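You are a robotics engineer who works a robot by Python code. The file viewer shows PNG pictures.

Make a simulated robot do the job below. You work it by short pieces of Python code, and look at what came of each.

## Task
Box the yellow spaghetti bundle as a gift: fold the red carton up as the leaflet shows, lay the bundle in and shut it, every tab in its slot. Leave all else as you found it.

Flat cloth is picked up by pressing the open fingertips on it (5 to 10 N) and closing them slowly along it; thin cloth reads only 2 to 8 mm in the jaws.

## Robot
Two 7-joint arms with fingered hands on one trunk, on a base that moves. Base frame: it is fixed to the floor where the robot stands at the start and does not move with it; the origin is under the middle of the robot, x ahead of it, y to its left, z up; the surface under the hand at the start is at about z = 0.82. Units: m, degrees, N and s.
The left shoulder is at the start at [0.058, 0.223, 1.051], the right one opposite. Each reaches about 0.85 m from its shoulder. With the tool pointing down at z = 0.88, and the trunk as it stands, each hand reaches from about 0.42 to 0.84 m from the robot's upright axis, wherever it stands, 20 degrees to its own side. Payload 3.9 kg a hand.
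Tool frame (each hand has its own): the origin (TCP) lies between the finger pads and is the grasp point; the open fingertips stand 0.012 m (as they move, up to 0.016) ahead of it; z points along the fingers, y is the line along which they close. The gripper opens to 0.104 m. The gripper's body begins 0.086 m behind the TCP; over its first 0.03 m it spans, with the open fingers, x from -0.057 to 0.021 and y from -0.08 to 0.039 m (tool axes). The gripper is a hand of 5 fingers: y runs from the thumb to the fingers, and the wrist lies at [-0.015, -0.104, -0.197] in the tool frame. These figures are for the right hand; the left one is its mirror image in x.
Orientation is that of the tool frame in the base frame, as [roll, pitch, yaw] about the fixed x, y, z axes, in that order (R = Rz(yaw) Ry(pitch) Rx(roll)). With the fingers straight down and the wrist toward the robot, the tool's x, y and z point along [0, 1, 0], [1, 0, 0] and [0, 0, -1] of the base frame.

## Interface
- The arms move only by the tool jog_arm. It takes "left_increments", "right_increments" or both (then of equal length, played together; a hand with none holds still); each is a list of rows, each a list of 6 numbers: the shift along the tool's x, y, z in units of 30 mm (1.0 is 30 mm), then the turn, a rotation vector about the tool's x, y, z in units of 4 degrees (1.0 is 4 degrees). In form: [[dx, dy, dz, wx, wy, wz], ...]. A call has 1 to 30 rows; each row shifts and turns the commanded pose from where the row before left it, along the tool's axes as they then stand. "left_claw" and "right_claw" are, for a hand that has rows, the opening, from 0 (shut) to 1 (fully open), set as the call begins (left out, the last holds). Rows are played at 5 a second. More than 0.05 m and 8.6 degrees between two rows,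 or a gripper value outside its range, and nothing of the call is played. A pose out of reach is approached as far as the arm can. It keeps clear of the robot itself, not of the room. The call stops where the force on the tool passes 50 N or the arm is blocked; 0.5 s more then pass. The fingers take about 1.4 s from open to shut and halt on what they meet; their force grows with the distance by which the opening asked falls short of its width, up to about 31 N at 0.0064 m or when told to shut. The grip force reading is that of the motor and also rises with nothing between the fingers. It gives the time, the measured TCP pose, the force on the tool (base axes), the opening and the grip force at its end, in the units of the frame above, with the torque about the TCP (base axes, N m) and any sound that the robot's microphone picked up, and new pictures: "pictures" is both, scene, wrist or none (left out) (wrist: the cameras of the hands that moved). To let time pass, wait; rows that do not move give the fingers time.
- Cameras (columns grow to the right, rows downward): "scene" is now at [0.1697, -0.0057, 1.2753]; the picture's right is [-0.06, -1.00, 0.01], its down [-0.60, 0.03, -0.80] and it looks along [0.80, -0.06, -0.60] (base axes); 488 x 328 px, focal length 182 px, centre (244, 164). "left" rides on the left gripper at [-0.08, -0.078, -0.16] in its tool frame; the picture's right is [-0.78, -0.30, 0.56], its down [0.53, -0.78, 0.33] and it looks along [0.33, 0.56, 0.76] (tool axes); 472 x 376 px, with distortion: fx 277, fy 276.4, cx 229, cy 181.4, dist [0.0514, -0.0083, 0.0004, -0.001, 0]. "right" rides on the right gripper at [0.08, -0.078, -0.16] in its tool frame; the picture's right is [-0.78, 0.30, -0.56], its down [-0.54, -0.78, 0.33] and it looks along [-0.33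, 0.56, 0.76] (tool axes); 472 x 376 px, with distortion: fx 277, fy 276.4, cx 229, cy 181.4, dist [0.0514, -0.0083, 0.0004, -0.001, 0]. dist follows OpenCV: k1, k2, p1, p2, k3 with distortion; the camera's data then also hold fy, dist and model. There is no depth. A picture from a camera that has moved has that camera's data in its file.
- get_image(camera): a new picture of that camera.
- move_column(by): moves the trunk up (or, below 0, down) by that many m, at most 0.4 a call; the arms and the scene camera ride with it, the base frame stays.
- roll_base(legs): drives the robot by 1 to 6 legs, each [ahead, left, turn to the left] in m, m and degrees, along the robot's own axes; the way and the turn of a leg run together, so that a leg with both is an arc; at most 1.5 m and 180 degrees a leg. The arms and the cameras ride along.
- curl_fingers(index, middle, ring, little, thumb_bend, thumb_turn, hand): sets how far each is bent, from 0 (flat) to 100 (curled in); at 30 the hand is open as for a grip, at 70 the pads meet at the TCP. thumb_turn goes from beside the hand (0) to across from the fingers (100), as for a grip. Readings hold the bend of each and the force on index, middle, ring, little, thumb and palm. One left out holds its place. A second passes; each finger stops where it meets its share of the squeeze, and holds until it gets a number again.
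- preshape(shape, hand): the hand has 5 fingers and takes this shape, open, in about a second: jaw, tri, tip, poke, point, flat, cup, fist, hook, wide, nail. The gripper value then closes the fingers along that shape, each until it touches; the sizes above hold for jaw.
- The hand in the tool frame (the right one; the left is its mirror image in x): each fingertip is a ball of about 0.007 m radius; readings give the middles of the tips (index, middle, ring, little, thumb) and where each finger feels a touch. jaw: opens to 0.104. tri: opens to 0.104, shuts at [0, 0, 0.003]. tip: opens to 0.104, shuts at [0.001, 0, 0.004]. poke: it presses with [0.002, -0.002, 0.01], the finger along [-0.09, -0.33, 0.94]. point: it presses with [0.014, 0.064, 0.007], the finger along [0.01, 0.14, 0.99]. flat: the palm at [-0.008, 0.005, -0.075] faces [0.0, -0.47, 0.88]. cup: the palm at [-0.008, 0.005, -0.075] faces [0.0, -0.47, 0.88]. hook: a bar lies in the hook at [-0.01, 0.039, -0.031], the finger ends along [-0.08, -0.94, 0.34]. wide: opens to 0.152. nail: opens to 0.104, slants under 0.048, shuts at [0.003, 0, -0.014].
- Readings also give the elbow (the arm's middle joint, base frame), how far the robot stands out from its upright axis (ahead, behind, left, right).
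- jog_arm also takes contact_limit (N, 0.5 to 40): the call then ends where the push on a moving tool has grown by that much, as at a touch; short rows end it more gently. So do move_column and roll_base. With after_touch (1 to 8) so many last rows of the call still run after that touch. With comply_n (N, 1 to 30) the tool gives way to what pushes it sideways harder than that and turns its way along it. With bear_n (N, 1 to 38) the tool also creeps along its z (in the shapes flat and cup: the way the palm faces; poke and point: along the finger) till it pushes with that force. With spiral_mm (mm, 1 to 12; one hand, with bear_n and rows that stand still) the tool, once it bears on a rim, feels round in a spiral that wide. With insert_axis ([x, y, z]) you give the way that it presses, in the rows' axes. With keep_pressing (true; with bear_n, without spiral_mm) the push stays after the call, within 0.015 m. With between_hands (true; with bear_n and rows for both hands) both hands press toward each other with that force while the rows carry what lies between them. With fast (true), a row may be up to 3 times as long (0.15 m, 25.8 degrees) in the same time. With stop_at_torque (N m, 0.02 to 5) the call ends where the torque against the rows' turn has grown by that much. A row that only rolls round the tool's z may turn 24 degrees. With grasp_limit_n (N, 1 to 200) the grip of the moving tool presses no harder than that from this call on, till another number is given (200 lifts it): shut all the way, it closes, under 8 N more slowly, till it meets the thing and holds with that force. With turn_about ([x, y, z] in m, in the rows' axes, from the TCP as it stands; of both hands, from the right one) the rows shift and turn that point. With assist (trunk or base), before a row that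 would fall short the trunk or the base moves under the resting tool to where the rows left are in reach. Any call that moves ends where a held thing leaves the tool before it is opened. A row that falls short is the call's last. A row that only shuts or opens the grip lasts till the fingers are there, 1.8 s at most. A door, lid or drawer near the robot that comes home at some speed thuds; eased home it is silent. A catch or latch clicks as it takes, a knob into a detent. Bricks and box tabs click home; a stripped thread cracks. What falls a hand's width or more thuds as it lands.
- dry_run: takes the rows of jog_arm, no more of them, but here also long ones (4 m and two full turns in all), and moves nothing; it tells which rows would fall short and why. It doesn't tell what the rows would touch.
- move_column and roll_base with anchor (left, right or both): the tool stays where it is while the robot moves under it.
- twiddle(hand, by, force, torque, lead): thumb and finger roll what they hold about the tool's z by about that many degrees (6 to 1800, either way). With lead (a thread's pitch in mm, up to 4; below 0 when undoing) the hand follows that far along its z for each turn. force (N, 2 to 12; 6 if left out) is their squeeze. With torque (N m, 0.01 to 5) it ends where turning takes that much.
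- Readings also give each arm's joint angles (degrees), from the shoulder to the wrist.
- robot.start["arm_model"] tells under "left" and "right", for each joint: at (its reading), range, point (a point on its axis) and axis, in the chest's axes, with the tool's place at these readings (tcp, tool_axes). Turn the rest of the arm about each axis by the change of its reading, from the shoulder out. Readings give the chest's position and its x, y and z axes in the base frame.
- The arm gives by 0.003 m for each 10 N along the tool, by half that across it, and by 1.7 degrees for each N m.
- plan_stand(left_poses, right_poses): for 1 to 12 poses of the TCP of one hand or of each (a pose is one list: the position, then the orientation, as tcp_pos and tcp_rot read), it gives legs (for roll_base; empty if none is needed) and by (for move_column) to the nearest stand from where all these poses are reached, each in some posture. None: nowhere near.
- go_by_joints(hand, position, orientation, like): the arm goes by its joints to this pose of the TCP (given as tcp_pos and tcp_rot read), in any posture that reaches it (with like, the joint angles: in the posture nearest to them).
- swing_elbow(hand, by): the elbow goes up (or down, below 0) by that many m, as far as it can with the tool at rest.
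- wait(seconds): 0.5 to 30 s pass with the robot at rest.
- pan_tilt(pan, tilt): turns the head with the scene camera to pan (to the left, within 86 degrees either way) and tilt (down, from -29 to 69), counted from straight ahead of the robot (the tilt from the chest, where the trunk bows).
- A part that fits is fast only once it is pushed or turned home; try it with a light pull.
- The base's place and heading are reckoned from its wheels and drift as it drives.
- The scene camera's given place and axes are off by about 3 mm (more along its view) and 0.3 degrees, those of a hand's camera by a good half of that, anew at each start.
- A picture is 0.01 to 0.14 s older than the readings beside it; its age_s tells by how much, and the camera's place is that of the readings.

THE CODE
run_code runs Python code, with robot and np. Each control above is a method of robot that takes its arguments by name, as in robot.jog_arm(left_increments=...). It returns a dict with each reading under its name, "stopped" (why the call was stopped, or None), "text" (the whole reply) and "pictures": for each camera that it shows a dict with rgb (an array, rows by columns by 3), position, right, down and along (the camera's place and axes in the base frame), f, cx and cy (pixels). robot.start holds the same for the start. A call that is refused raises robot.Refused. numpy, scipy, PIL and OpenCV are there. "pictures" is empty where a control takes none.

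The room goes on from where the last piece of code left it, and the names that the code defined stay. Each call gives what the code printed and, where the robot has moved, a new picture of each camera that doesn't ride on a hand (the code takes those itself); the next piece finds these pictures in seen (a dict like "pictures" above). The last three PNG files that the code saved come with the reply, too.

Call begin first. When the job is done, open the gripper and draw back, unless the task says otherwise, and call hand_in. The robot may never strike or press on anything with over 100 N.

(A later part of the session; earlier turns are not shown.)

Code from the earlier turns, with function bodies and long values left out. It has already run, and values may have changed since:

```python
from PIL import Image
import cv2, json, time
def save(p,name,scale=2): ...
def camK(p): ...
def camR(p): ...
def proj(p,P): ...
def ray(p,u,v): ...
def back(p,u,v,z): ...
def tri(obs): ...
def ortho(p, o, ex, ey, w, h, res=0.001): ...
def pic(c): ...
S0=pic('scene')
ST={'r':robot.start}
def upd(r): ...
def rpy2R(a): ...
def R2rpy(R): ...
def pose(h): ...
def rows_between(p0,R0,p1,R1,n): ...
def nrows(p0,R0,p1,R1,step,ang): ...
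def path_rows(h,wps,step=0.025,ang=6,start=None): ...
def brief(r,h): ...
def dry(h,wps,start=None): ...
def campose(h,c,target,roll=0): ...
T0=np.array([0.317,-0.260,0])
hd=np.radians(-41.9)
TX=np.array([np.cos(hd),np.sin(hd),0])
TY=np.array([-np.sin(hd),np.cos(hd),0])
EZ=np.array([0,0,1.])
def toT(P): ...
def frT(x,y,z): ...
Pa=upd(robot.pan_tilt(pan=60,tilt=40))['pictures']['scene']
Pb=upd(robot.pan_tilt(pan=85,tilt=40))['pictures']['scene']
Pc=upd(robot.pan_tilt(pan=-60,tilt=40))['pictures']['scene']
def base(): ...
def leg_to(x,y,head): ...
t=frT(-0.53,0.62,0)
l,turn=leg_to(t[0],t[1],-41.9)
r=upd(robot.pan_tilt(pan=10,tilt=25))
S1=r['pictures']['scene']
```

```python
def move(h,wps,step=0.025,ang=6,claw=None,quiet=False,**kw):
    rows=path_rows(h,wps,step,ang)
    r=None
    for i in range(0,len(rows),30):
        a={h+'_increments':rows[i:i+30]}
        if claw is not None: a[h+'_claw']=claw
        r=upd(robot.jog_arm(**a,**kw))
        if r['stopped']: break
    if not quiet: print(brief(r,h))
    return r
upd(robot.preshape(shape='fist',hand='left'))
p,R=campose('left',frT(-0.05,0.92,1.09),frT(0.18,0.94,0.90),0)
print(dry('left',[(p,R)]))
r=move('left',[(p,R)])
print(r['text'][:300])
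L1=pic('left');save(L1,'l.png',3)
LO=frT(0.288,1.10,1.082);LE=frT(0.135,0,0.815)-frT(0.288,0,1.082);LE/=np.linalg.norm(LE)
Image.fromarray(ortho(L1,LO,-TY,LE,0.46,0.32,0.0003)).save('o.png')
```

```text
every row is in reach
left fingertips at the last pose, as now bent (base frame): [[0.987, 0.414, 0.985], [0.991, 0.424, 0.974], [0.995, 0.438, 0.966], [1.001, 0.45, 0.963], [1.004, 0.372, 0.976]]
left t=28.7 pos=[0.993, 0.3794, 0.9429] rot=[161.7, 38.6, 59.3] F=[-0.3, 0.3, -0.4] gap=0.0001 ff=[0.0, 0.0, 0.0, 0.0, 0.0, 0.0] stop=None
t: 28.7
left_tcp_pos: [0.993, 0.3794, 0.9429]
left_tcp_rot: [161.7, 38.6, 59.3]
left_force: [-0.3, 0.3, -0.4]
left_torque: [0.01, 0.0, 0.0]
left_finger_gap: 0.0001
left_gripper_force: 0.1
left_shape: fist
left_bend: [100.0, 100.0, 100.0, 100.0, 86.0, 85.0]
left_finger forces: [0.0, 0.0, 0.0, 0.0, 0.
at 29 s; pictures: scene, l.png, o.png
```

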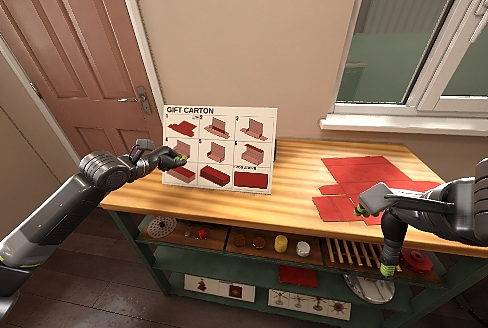

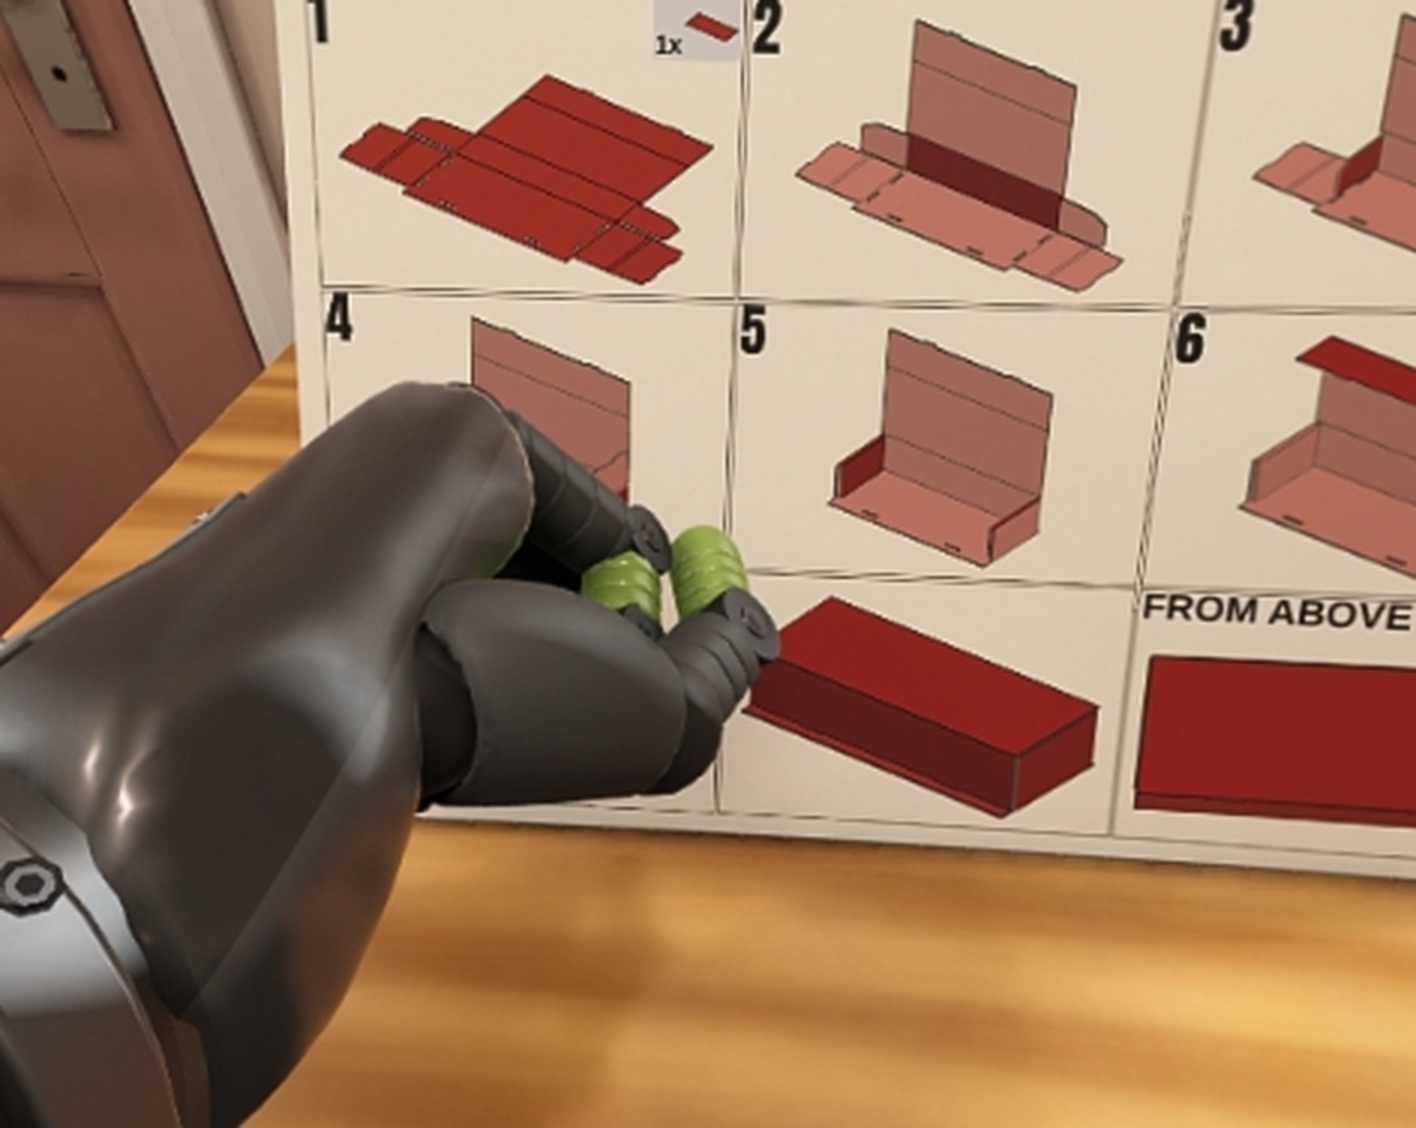

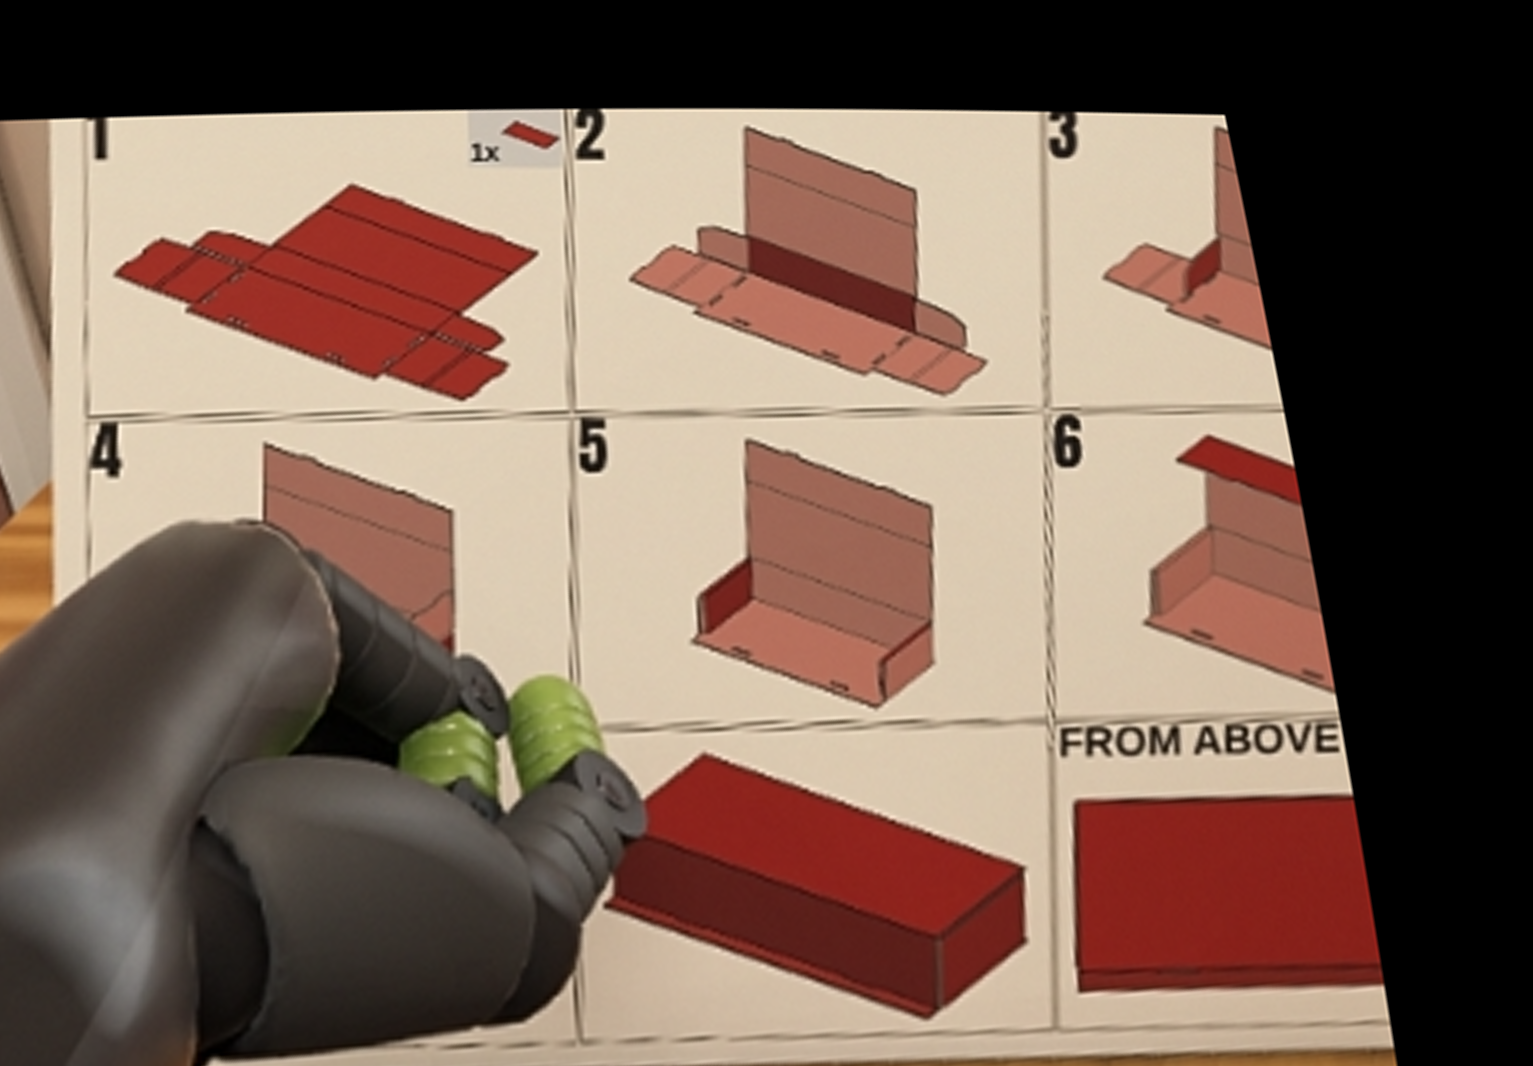

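```python
p,R=campose('left',frT(-0.02,0.80,1.10),frT(0.20,0.82,0.93),0)
r=move('left',[(p,R)])
L2=pic('left');Image.fromarray(ortho(L2,LO-0.14*TY,-TY,LE,0.32,0.32,0.00025)).save('o1.png')
p,R=campose('left',frT(-0.05,1.03,1.06),frT(0.15,1.06,0.87),0)
r=move('left',[(p,R)])
L3=pic('left');Image.fromarray(ortho(L3,LO,-TY,LE,0.32,0.32,0.00025)).save('o2.png')
```

```text
left t=30.3 pos=[0.9388, 0.2677, 0.9549] rot=[159.3, 38.6, 57.8] F=[-0.8, -1.2, -0.9] gap=0.0001 ff=[0.1, 0.0, 0.0, 0.0, 0.0, 0.0] stop=None
left t=32.7 pos=[1.0621, 0.4751, 0.9024] rot=[166.1, 38.4, 65.6] F=[-0.2, 0.8, 0.1] gap=0.0001 ff=[0.0, 0.0, 0.1, 0.0, 0.1, 0.0] stop=None
at 33 s; pictures: scene, o1.png, o2.png
```

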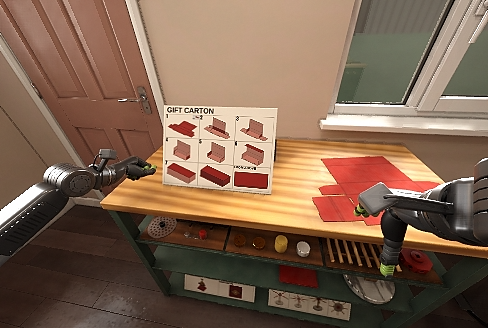

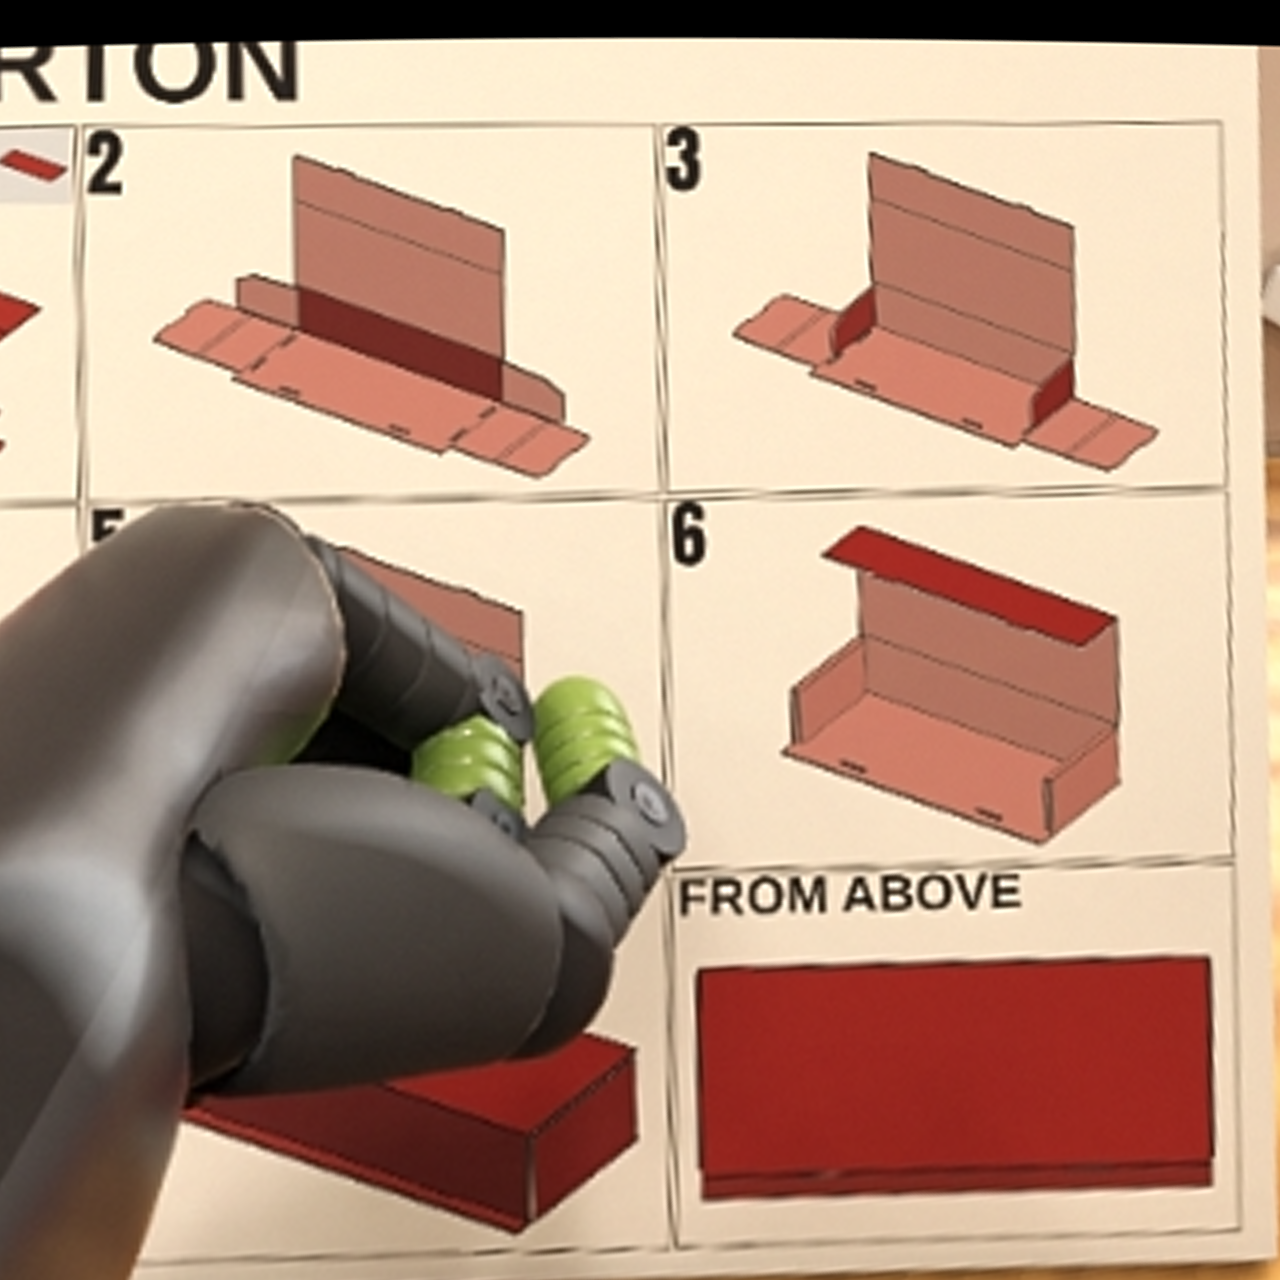

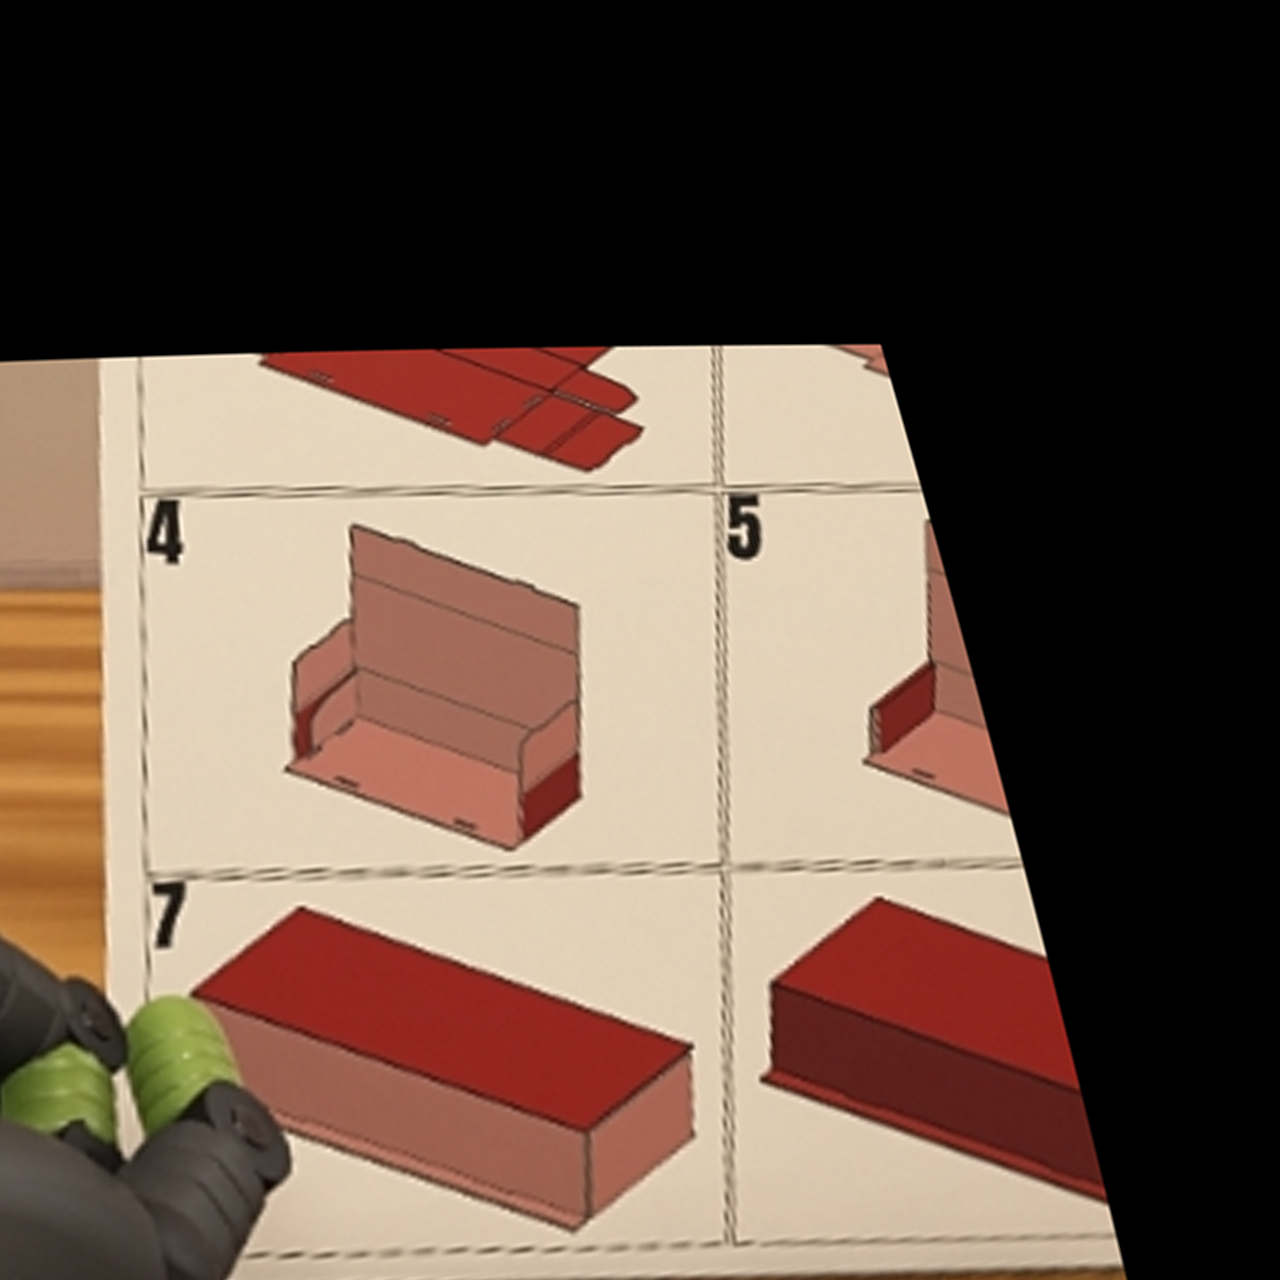

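```python
def Rdown(yaw): return rpy2R([180,0,yaw+90])
r=move('left',[(frT(-0.10,0.84,1.02),Rdown(-41.9))])
upd(robot.preshape(shape='fist',hand='right'))
r=upd(robot.move_column(by=0.15));print(r['text'])
t=frT(-0.45,0.36,0)
l,turn=leg_to(t[0],t[1],-41.9)
r=upd(robot.roll_base(legs=[[0,l[1],0]]));print(r['stopped'],base())
r=upd(robot.pan_tilt(pan=0,tilt=35))
S2=r['pictures']['scene'];save(S2,'s.png',3)
```

```text
left t=35.7 pos=[0.8038, 0.4305, 1.0216] rot=[-180.0, -0.2, 48.0] F=[0.3, -0.1, 0.1] gap=0.0001 ff=[0.0, 0.0, 0.0, 0.0, 0.0, 0.0] stop=None
t: 39.7
left_tcp_pos: [0.8047, 0.4306, 1.1685]
left_tcp_rot: [-179.9, -0.1, 48.0]
left_force: [0.6, 0.4, 0.0]
left_torque: [0.0, -0.01, 0.03]
left_finger_gap: 0.0001
left_gripper_force: 0.0
left_shape: fist
left_bend: [100.0, 100.0, 100.0, 100.0, 86.0, 85.0]
left_finger forces: [0.0, 0.0, 0.0, 0.1, 0.0, 0.0]
left_fingertips: [[-0.0059, -0.0045, -0.0583], [0.0089, -0.007, -0.0581], [0.0257, -0.0103, -0.0618], [0.0372, -0.0092, -0.0672], [-0.0199, 0.0183, -0.0194]]
left_joint angles: [78.8, 45.8, -40.7, 121.0, 66.1, -112.6, 54.7]
left_elbow: [0.8258, 0.7285, 1.174]
right_tcp_pos: [0.5341, 0.1568, 1.1252]
right_tcp_rot: [-179.6, 0.0, 49.2]
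right_force: [-0.1, 0.1, -0.4]
right_torque: [0.01, 0.0, 0.01]
right_finger_gap: 0.0961
right_gripper_force: 0.0
right_shape: fist
right_bend: [100.0, 100.0, 100.0, 100.0, 85.0, 85.0]
right_finger forces: [0.0, 0.0, 0.0, 0.1, 0.1, 0.0]
right_fingertips: [[0.0053, -0.0067, -0.0582], [-0.0102, -0.0064, -0.0573], [-0.0252, -0.0098, -0.0611], [-0.0365, -0.0102, -0.067], [0.0193, 0.0179, -0.0198]]
right_joint angles: [78.7, 45.6, -49.8, 129.6, 64.8, -110.3, 67.6]
right_elbow: [0.2404, 0.047, 1.172]
trunk travel left (down, up): [-0.325, 0.066]
robot x, y, heading: [0.3428, 0.5491, -40.6]
stands out: [0.471, 0.352, 0.527, 0.523]
chest position: [0.3253, 0.5648, 1.2096]
chest axes: [[0.7582, -0.6518, -0.019], [0.6519, 0.7583, -0.0001], [0.0145, -0.0123, 0.9998]]
head pan, tilt: [10.0, 25.0]
None [  0.1714   0.3514 -40.7   ]
at 43 s; pictures: scene, s.png
```

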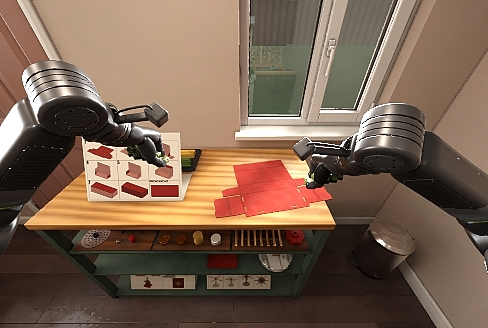

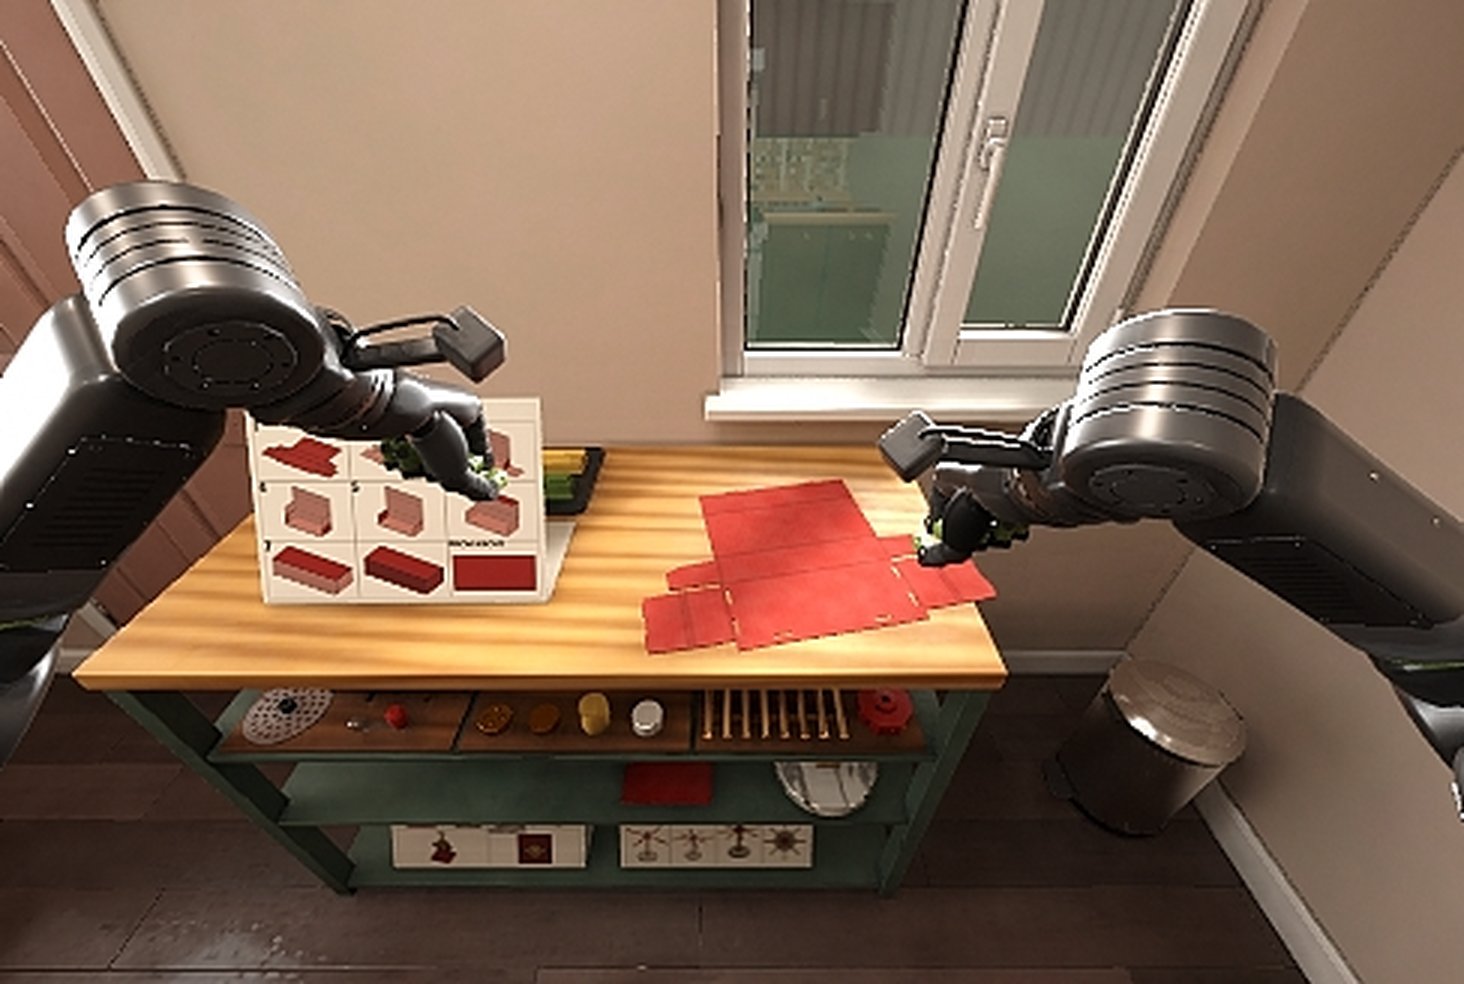

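```python
t=frT(-0.43,0.30,0)
l,turn=leg_to(t[0],t[1],-41.9)
r=upd(robot.roll_base(legs=[[l[0],l[1],turn]]));print(r['stopped'],base(),toT([*base()[:2],0]))
r=move('right',[(frT(0.13,0.17,1.0),Rdown(-41.9))])
r=move('left',[(frT(0.10,0.50,1.13),Rdown(-41.9)),(frT(0.12,0.44,1.0),Rdown(-41.9-20))])
Ra=pic('right');La=pic('left');save(Ra,'r.png',3);save(La,'l.png',3)
```

```text
None [  0.1976   0.2449 -42.    ] [-0.4261  0.2961  0.    ]
right t=48.2 pos=[0.5276, -0.2221, 1.0001] rot=[-179.8, 0.1, 48.0] F=[0.2, -0.1, -0.1] gap=0.0961 ff=[0.0, 0.1, 0.1, 0.0, 0.0, 0.0] stop=None
left t=51.0 pos=[0.7026, -0.0132, 0.9995] rot=[-179.7, -0.3, 28.4] F=[-0.2, -0.3, 0.3] gap=0.0001 ff=[0.1, 0.1, 0.0, 0.0, 0.1, 0.1] stop=None
at 51 s; pictures: scene, r.png, l.png
```

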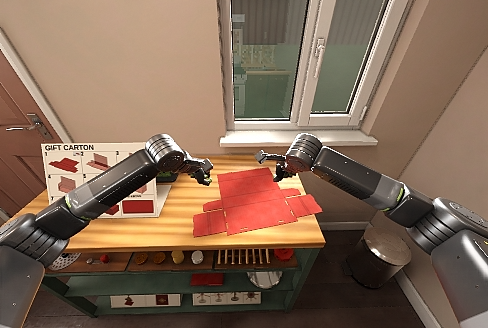

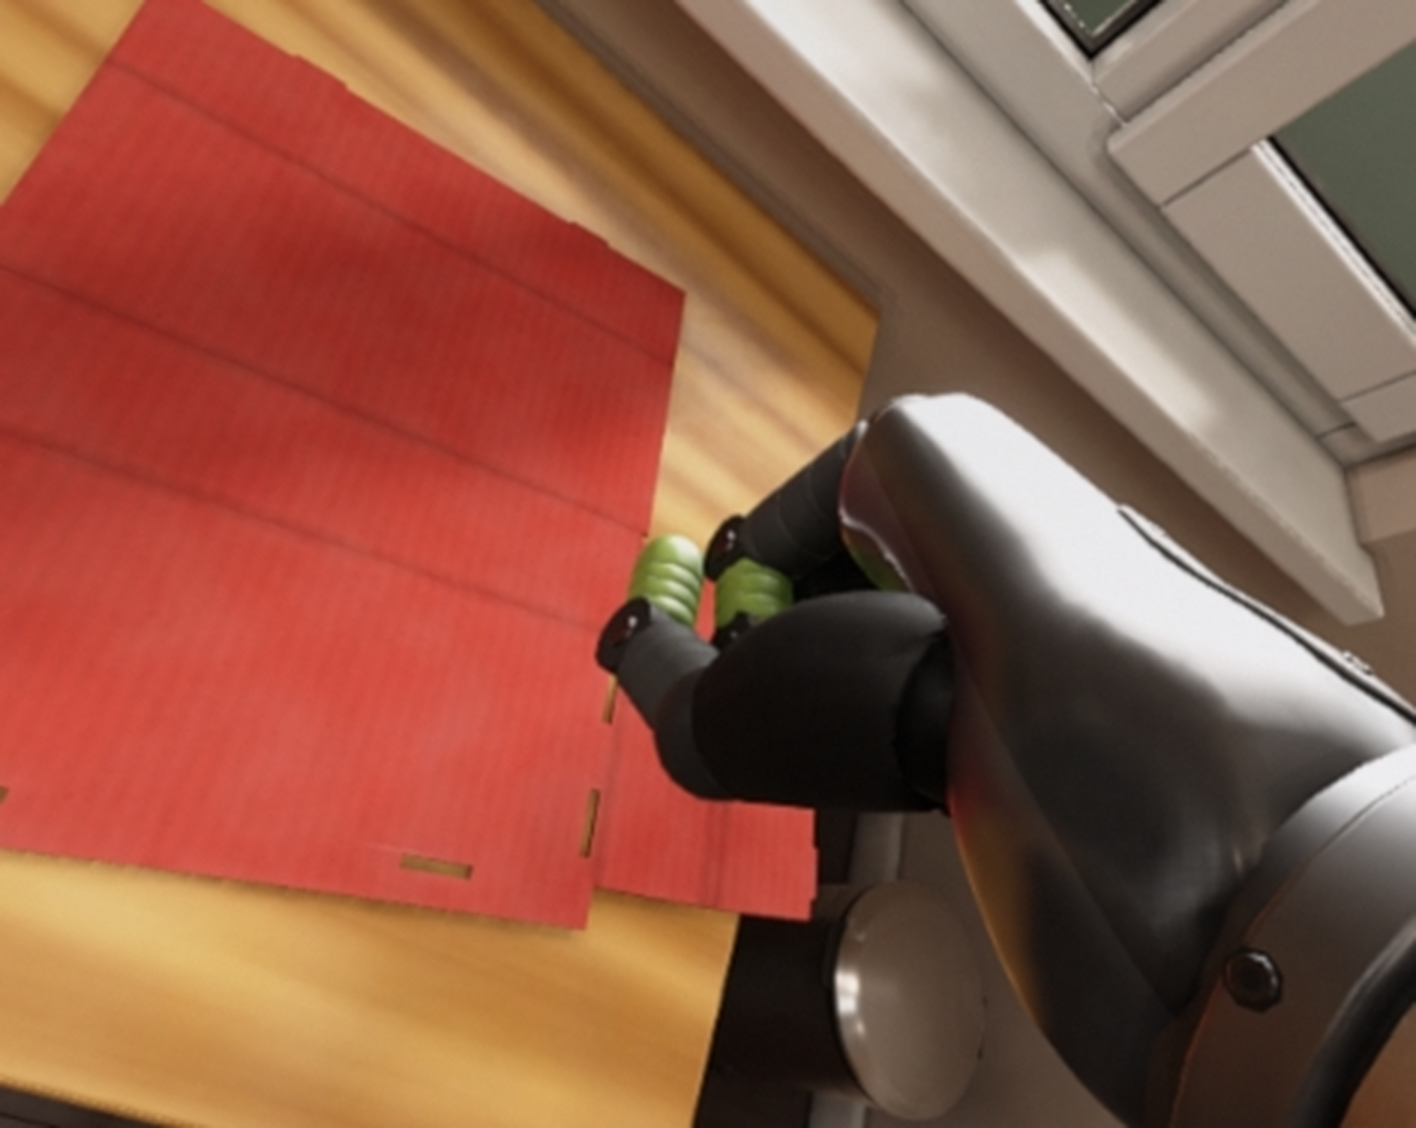

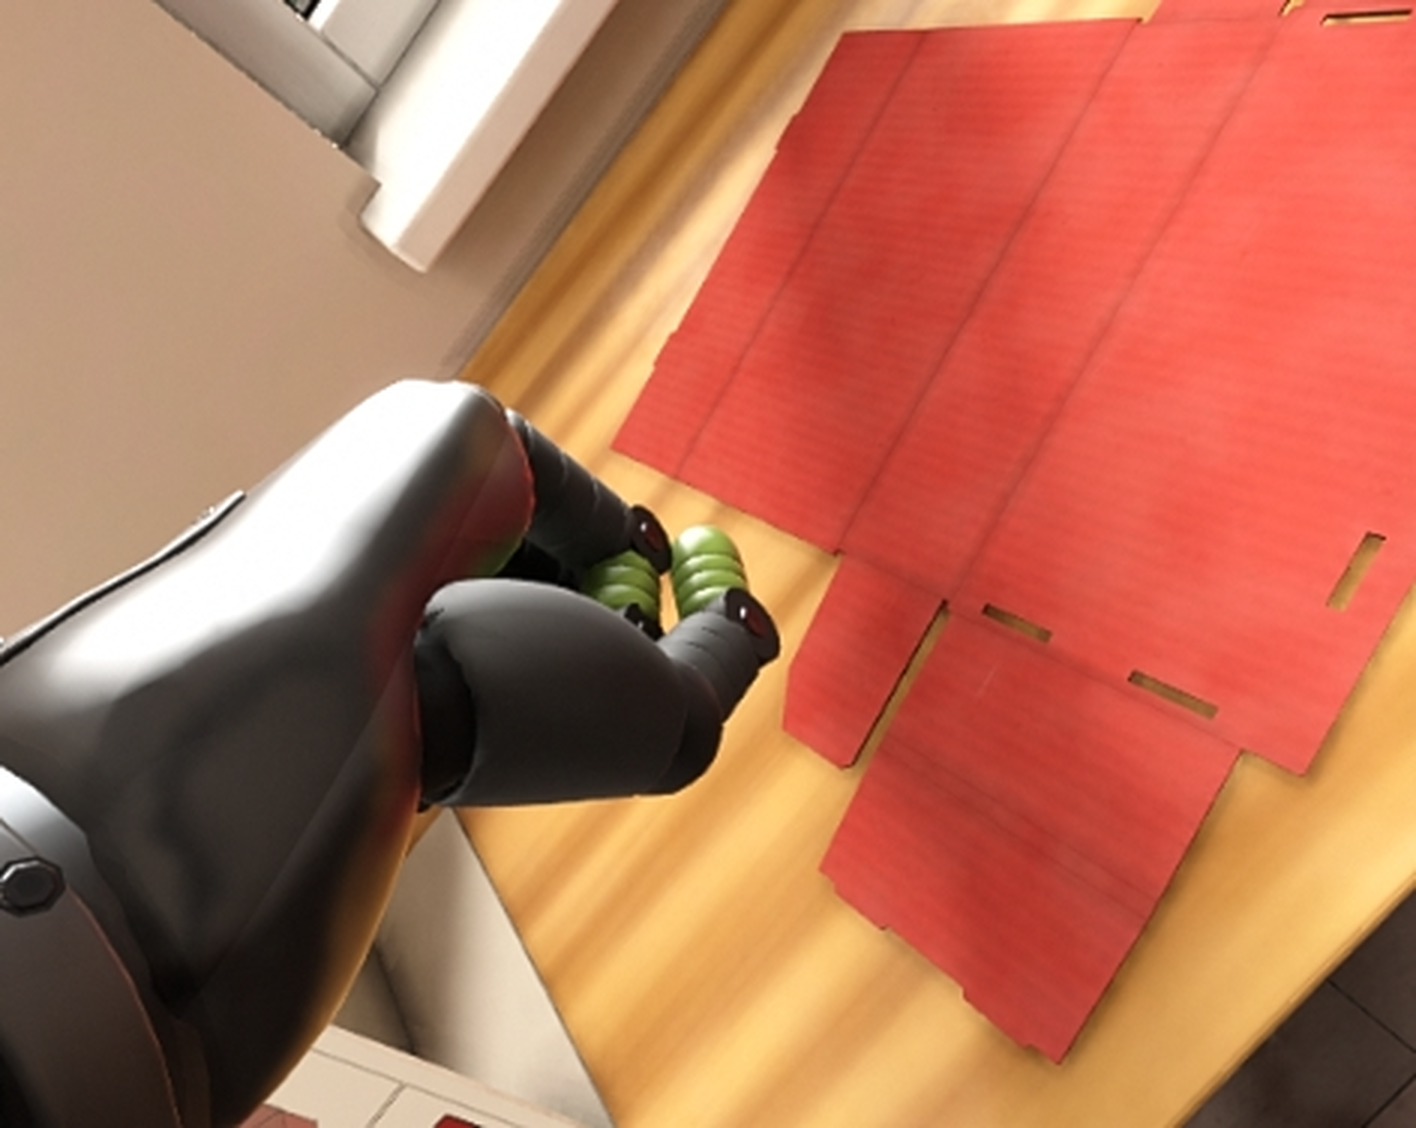

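```python
r=move('left',[(frT(0.05,0.50,1.08),Rdown(-41.9-10))])
Lb=pic('left')
r=move('right',[(frT(0.13,0.0,0.98),Rdown(-41.9+20))])
Rb=pic('right');Sb=pic('scene')
save(Rb,'r.png',3);save(Lb,'l.png',3)
```

```text
left t=52.4 pos=[0.6858, 0.0806, 1.0798] rot=[179.9, 0.3, 37.8] F=[-0.7, -0.3, -0.3] gap=0.0001 ff=[0.1, 0.0, 0.0, 0.0, 0.1, 0.1] stop=None
right t=55.0 pos=[0.4133, -0.3454, 0.9805] rot=[179.7, 0.3, 67.9] F=[-0.8, -0.7, -0.2] gap=0.0961 ff=[0.0, 0.0, 0.0, 0.0, 0.0, 0.0] stop=None
at 55 s; pictures: scene, r.png, l.png
```

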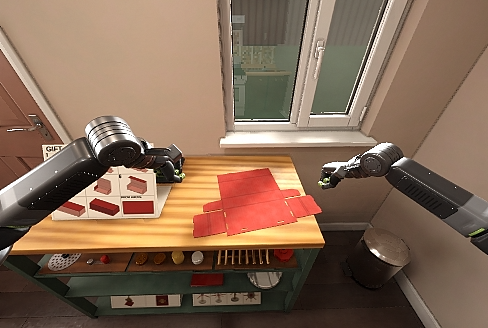

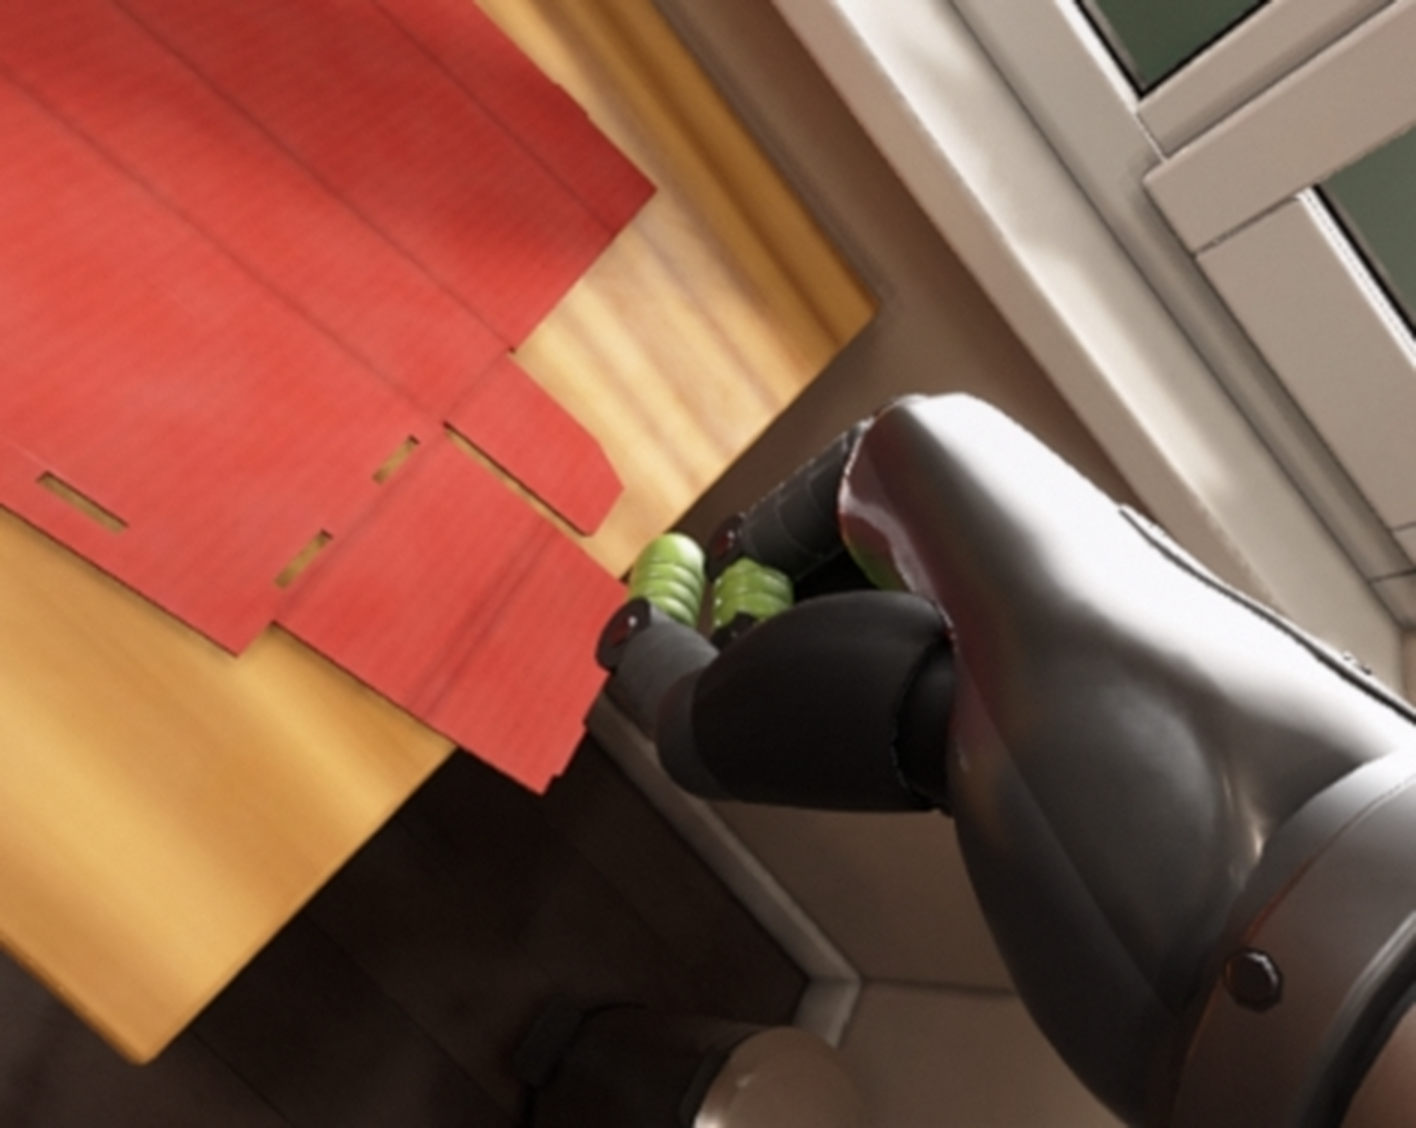

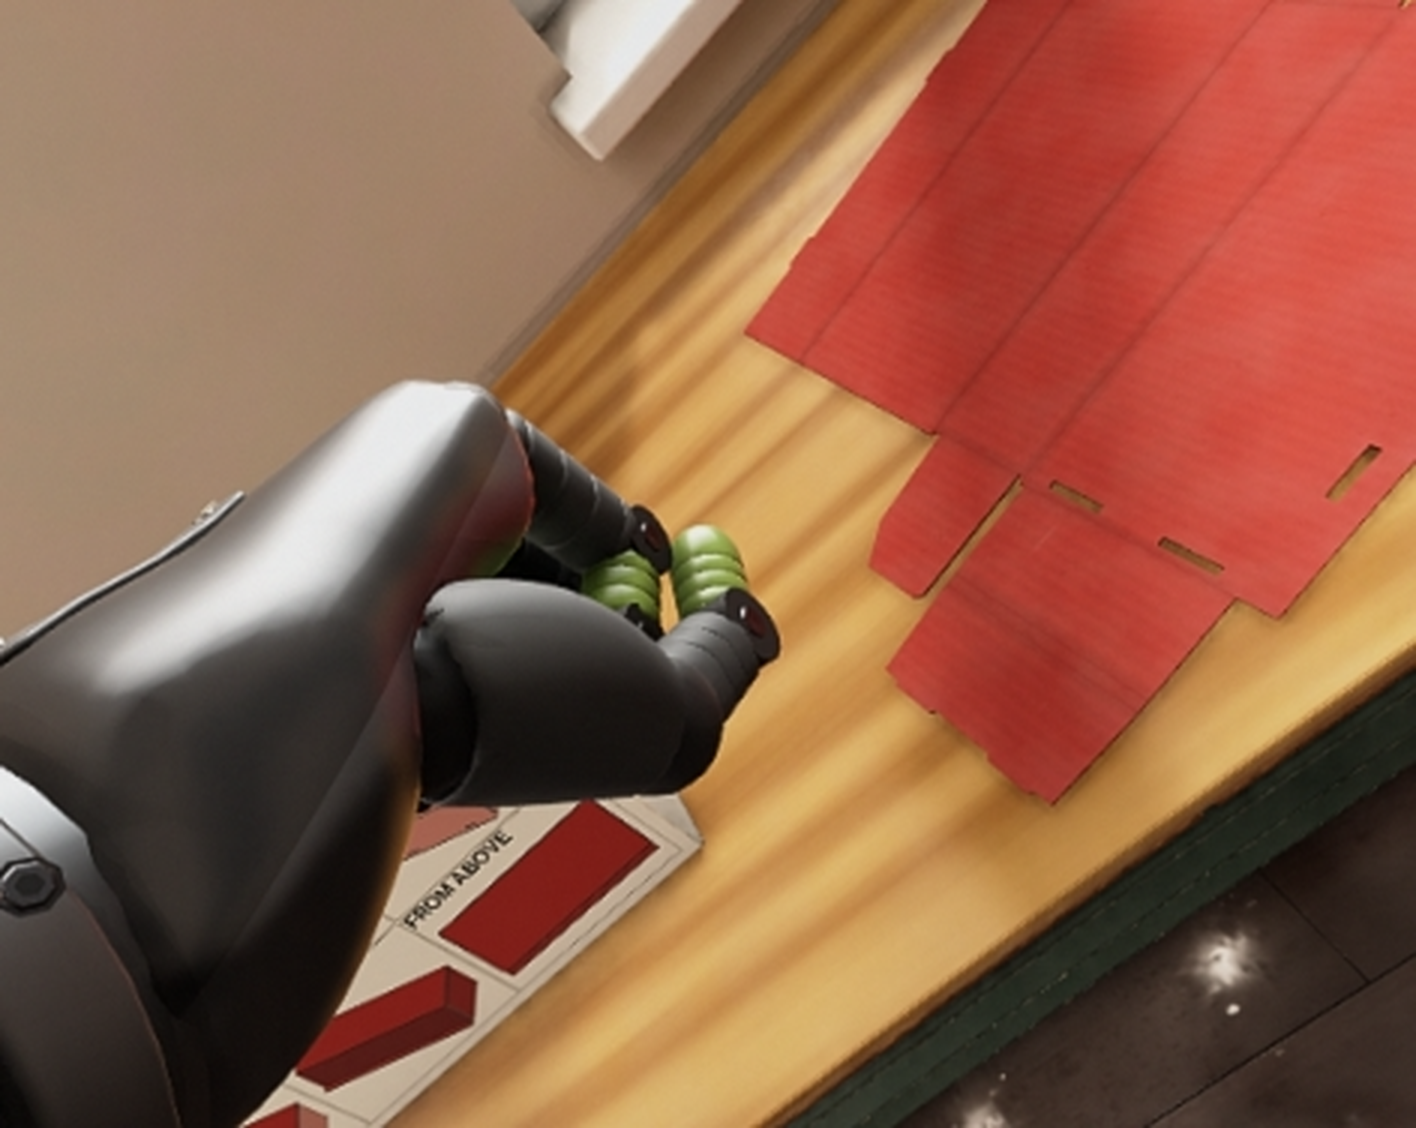

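```python
def T3(obs,s=3): return tri([(p,u/s,v/s) for p,u,v in obs])
pts={
'lidFarR':[(Ra,686,293),(Rb,657,188),(La,841,32)],
'lidFarL':[(La,611,447),(Lb,744,333)],
'lidCreaseR':[(Ra,675,362),(Rb,617,234),(La,924,31)],
'lidCreaseL':[(Ra,106,61),(La,676,479),(Lb,802,364)],
'backTopR':[(Ra,647,535),(Rb,513,351),(La,1141,20)],
'backTopL':[(La,837,554),(Lb,932,434)],
'baseFR':[(Ra,586,929),(Rb,237,657)],
'baseFL':[(La,1302,776),(Lb,1279,618)],
'sideR_root':[(Ra,593,886),(Rb,274,621)],
'sideL_root':[(La,1242,750),(Lb,1234,598)],
'sideR_tip':[(Ra,809,920),(Rb,542,795)],
'sideL_tipF':[(La,1058,1064),(Lb,1052,806)],
'sideL_tipB':[(La,820,869),(Lb,887,668)],
'earL':[(La,782,727),(Lb,868,566)],
'gapL':[(La,946,600),(Lb,1019,476)],
'gapR':[(La,1286,10),(Rb,445,423)],
}
PT={}
for n,o in pts.items():
    X,e=T3(o);PT[n]=X;print(n,toT(X),e)
print('table FR',toT(back(Rb,146/3,1060/3,0.82)),'BR',toT(T3([(Ra,881,317),(Rb,879,315)])[0]))
print('sill',toT(T3([(La,423,272),(Lb,599,160)])[0]),toT(T3([(La,360,218),(Lb,550,106)])[0]))
```

```text
lidFarR [0.4632 0.1603 0.8192] [[-0.4, -1.4], [0.4, 0.1], [1.4, 0.0]]
lidFarL [0.4095 0.4419 0.81  ] [[0.2, 0.4], [-0.2, -0.3]]
lidCreaseR [0.4083 0.1477 0.8185] [[-0.6, -0.6], [0.2, 0.2], [0.6, -0.5]]
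lidCreaseL [0.3461 0.4279 0.8121] [[0.2, -0.9], [0.8, 0.5], [-0.1, -0.2]]
backTopR [0.2937 0.1218 0.8189] [[-0.5, -0.5], [0.0, 0.3], [0.5, -0.7]]
backTopL [0.239  0.4018 0.8052] [[-0.3, -0.1], [0.2, 0.1]]
baseFR [0.11   0.0797 0.8229] [[0.0, -0.0], [-0.1, 0.1]]
baseFL [0.0474 0.3604 0.8171] [[-0.4, 0.1], [0.3, -0.1]]
sideR_root [0.1265 0.0826 0.8218] [[0.2, -0.3], [-0.5, 0.3]]
sideL_root [0.0637 0.3653 0.8176] [[-1.1, 0.2], [0.8, -0.1]]
sideR_tip [ 0.1558 -0.0334  0.8229] [[0.1, -0.2], [-0.3, 0.2]]
sideL_tipF [0.0397 0.4846 0.8145] [[-0.3, -0.0], [0.2, 0.0]]
sideL_tipB [0.1385 0.5057 0.8188] [[-0.1, -0.0], [0.1, 0.0]]
earL [0.1983 0.4799 0.8088] [[-0.0, -0.0], [0.0, 0.0]]
gapL [0.1802 0.3865 0.8075] [[-0.5, -0.1], [0.4, 0.1]]
gapR [0.2365 0.1101 0.8203] [[-0.1, -0.1], [-0.1, 0.1]]
table FR [0.0226 0.0024 0.82  ] BR [0.5884 0.0109 0.8135]
sill [0.5567 0.4339 0.8977] [0.6034 0.4333 0.9284]
at 55 s; pictures: none, as the robot has not moved
```

```python
from PIL import ImageDraw
def ortho(p,o,ex,ey,w,h,res=0.001):
    W=int(round(w/res));H=int(round(h/res))
    U,V=np.meshgrid(np.arange(W)*res,np.arange(H)*res)
    P=np.asarray(o)+U.reshape(-1,1)*np.asarray(ex)+V.reshape(-1,1)*np.asarray(ey)
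    uv=(np.nan_to_num(proj(p,P),nan=-100)-0.5).astype(np.float32)
    return cv2.remap(np.asarray(p['rgb']).astype(np.uint8),uv[:,0].reshape(H,W),uv[:,1].reshape(H,W),cv2.INTER_CUBIC)
class Fr:
    def __init__(s,o,yaw):
        s.o=np.array(o,float);s.yaw=yaw;s.R=rpy2R([0,0,yaw])
    def w(s,x,y=None,z=None):
        v=np.array([x,y,z],float) if y is not None else np.asarray(x,float)
        return s.o+v@s.R.T
    def l(s,P): return (np.asarray(P,float)-s.o)@s.R
def topview(p,F,x0,x1,y0,y1,z=0,res=0.0005,grid=0.05):
    im=Image.fromarray(ortho(p,F.w(x1,y1,z),-F.R[:,1],-F.R[:,0],y1-y0,x1-x0,res))
    d=ImageDraw.Draw(im)
    if grid:
        for x in np.arange(np.ceil(x0/grid),x1/grid)*grid:
            d.text((2,(x1-x)/res-5),f'{x*1000:.0f}',fill=(0,255,255))
            for y in np.arange(np.ceil(y0/grid),y1/grid)*grid:
                a,b=(y1-y)/res,(x1-x)/res
                d.line([a-4,b,a+4,b],fill=(0,255,255));d.line([a,b-4,a,b+4],fill=(0,255,255))
        for y in np.arange(np.ceil(y0/grid),y1/grid)*grid: d.text(((y1-y)/res-8,2),f'{y*1000:.0f}',fill=(0,255,255))
    return im
C=Fr(frT(0.205,0.248,0.819),-41.9+12.6)
topview(La,C,-0.15,0.25,-0.3,0.3,0,0.0004).save('a.png')
topview(Rb,C,-0.15,0.25,-0.3,0.3,0,0.0004).save('b.png')
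topview(Ra,C,-0.15,0.25,-0.3,0.3,0,0.0004).save('c.png')
```

```text
at 55 s; pictures: a.png, b.png, c.png
```

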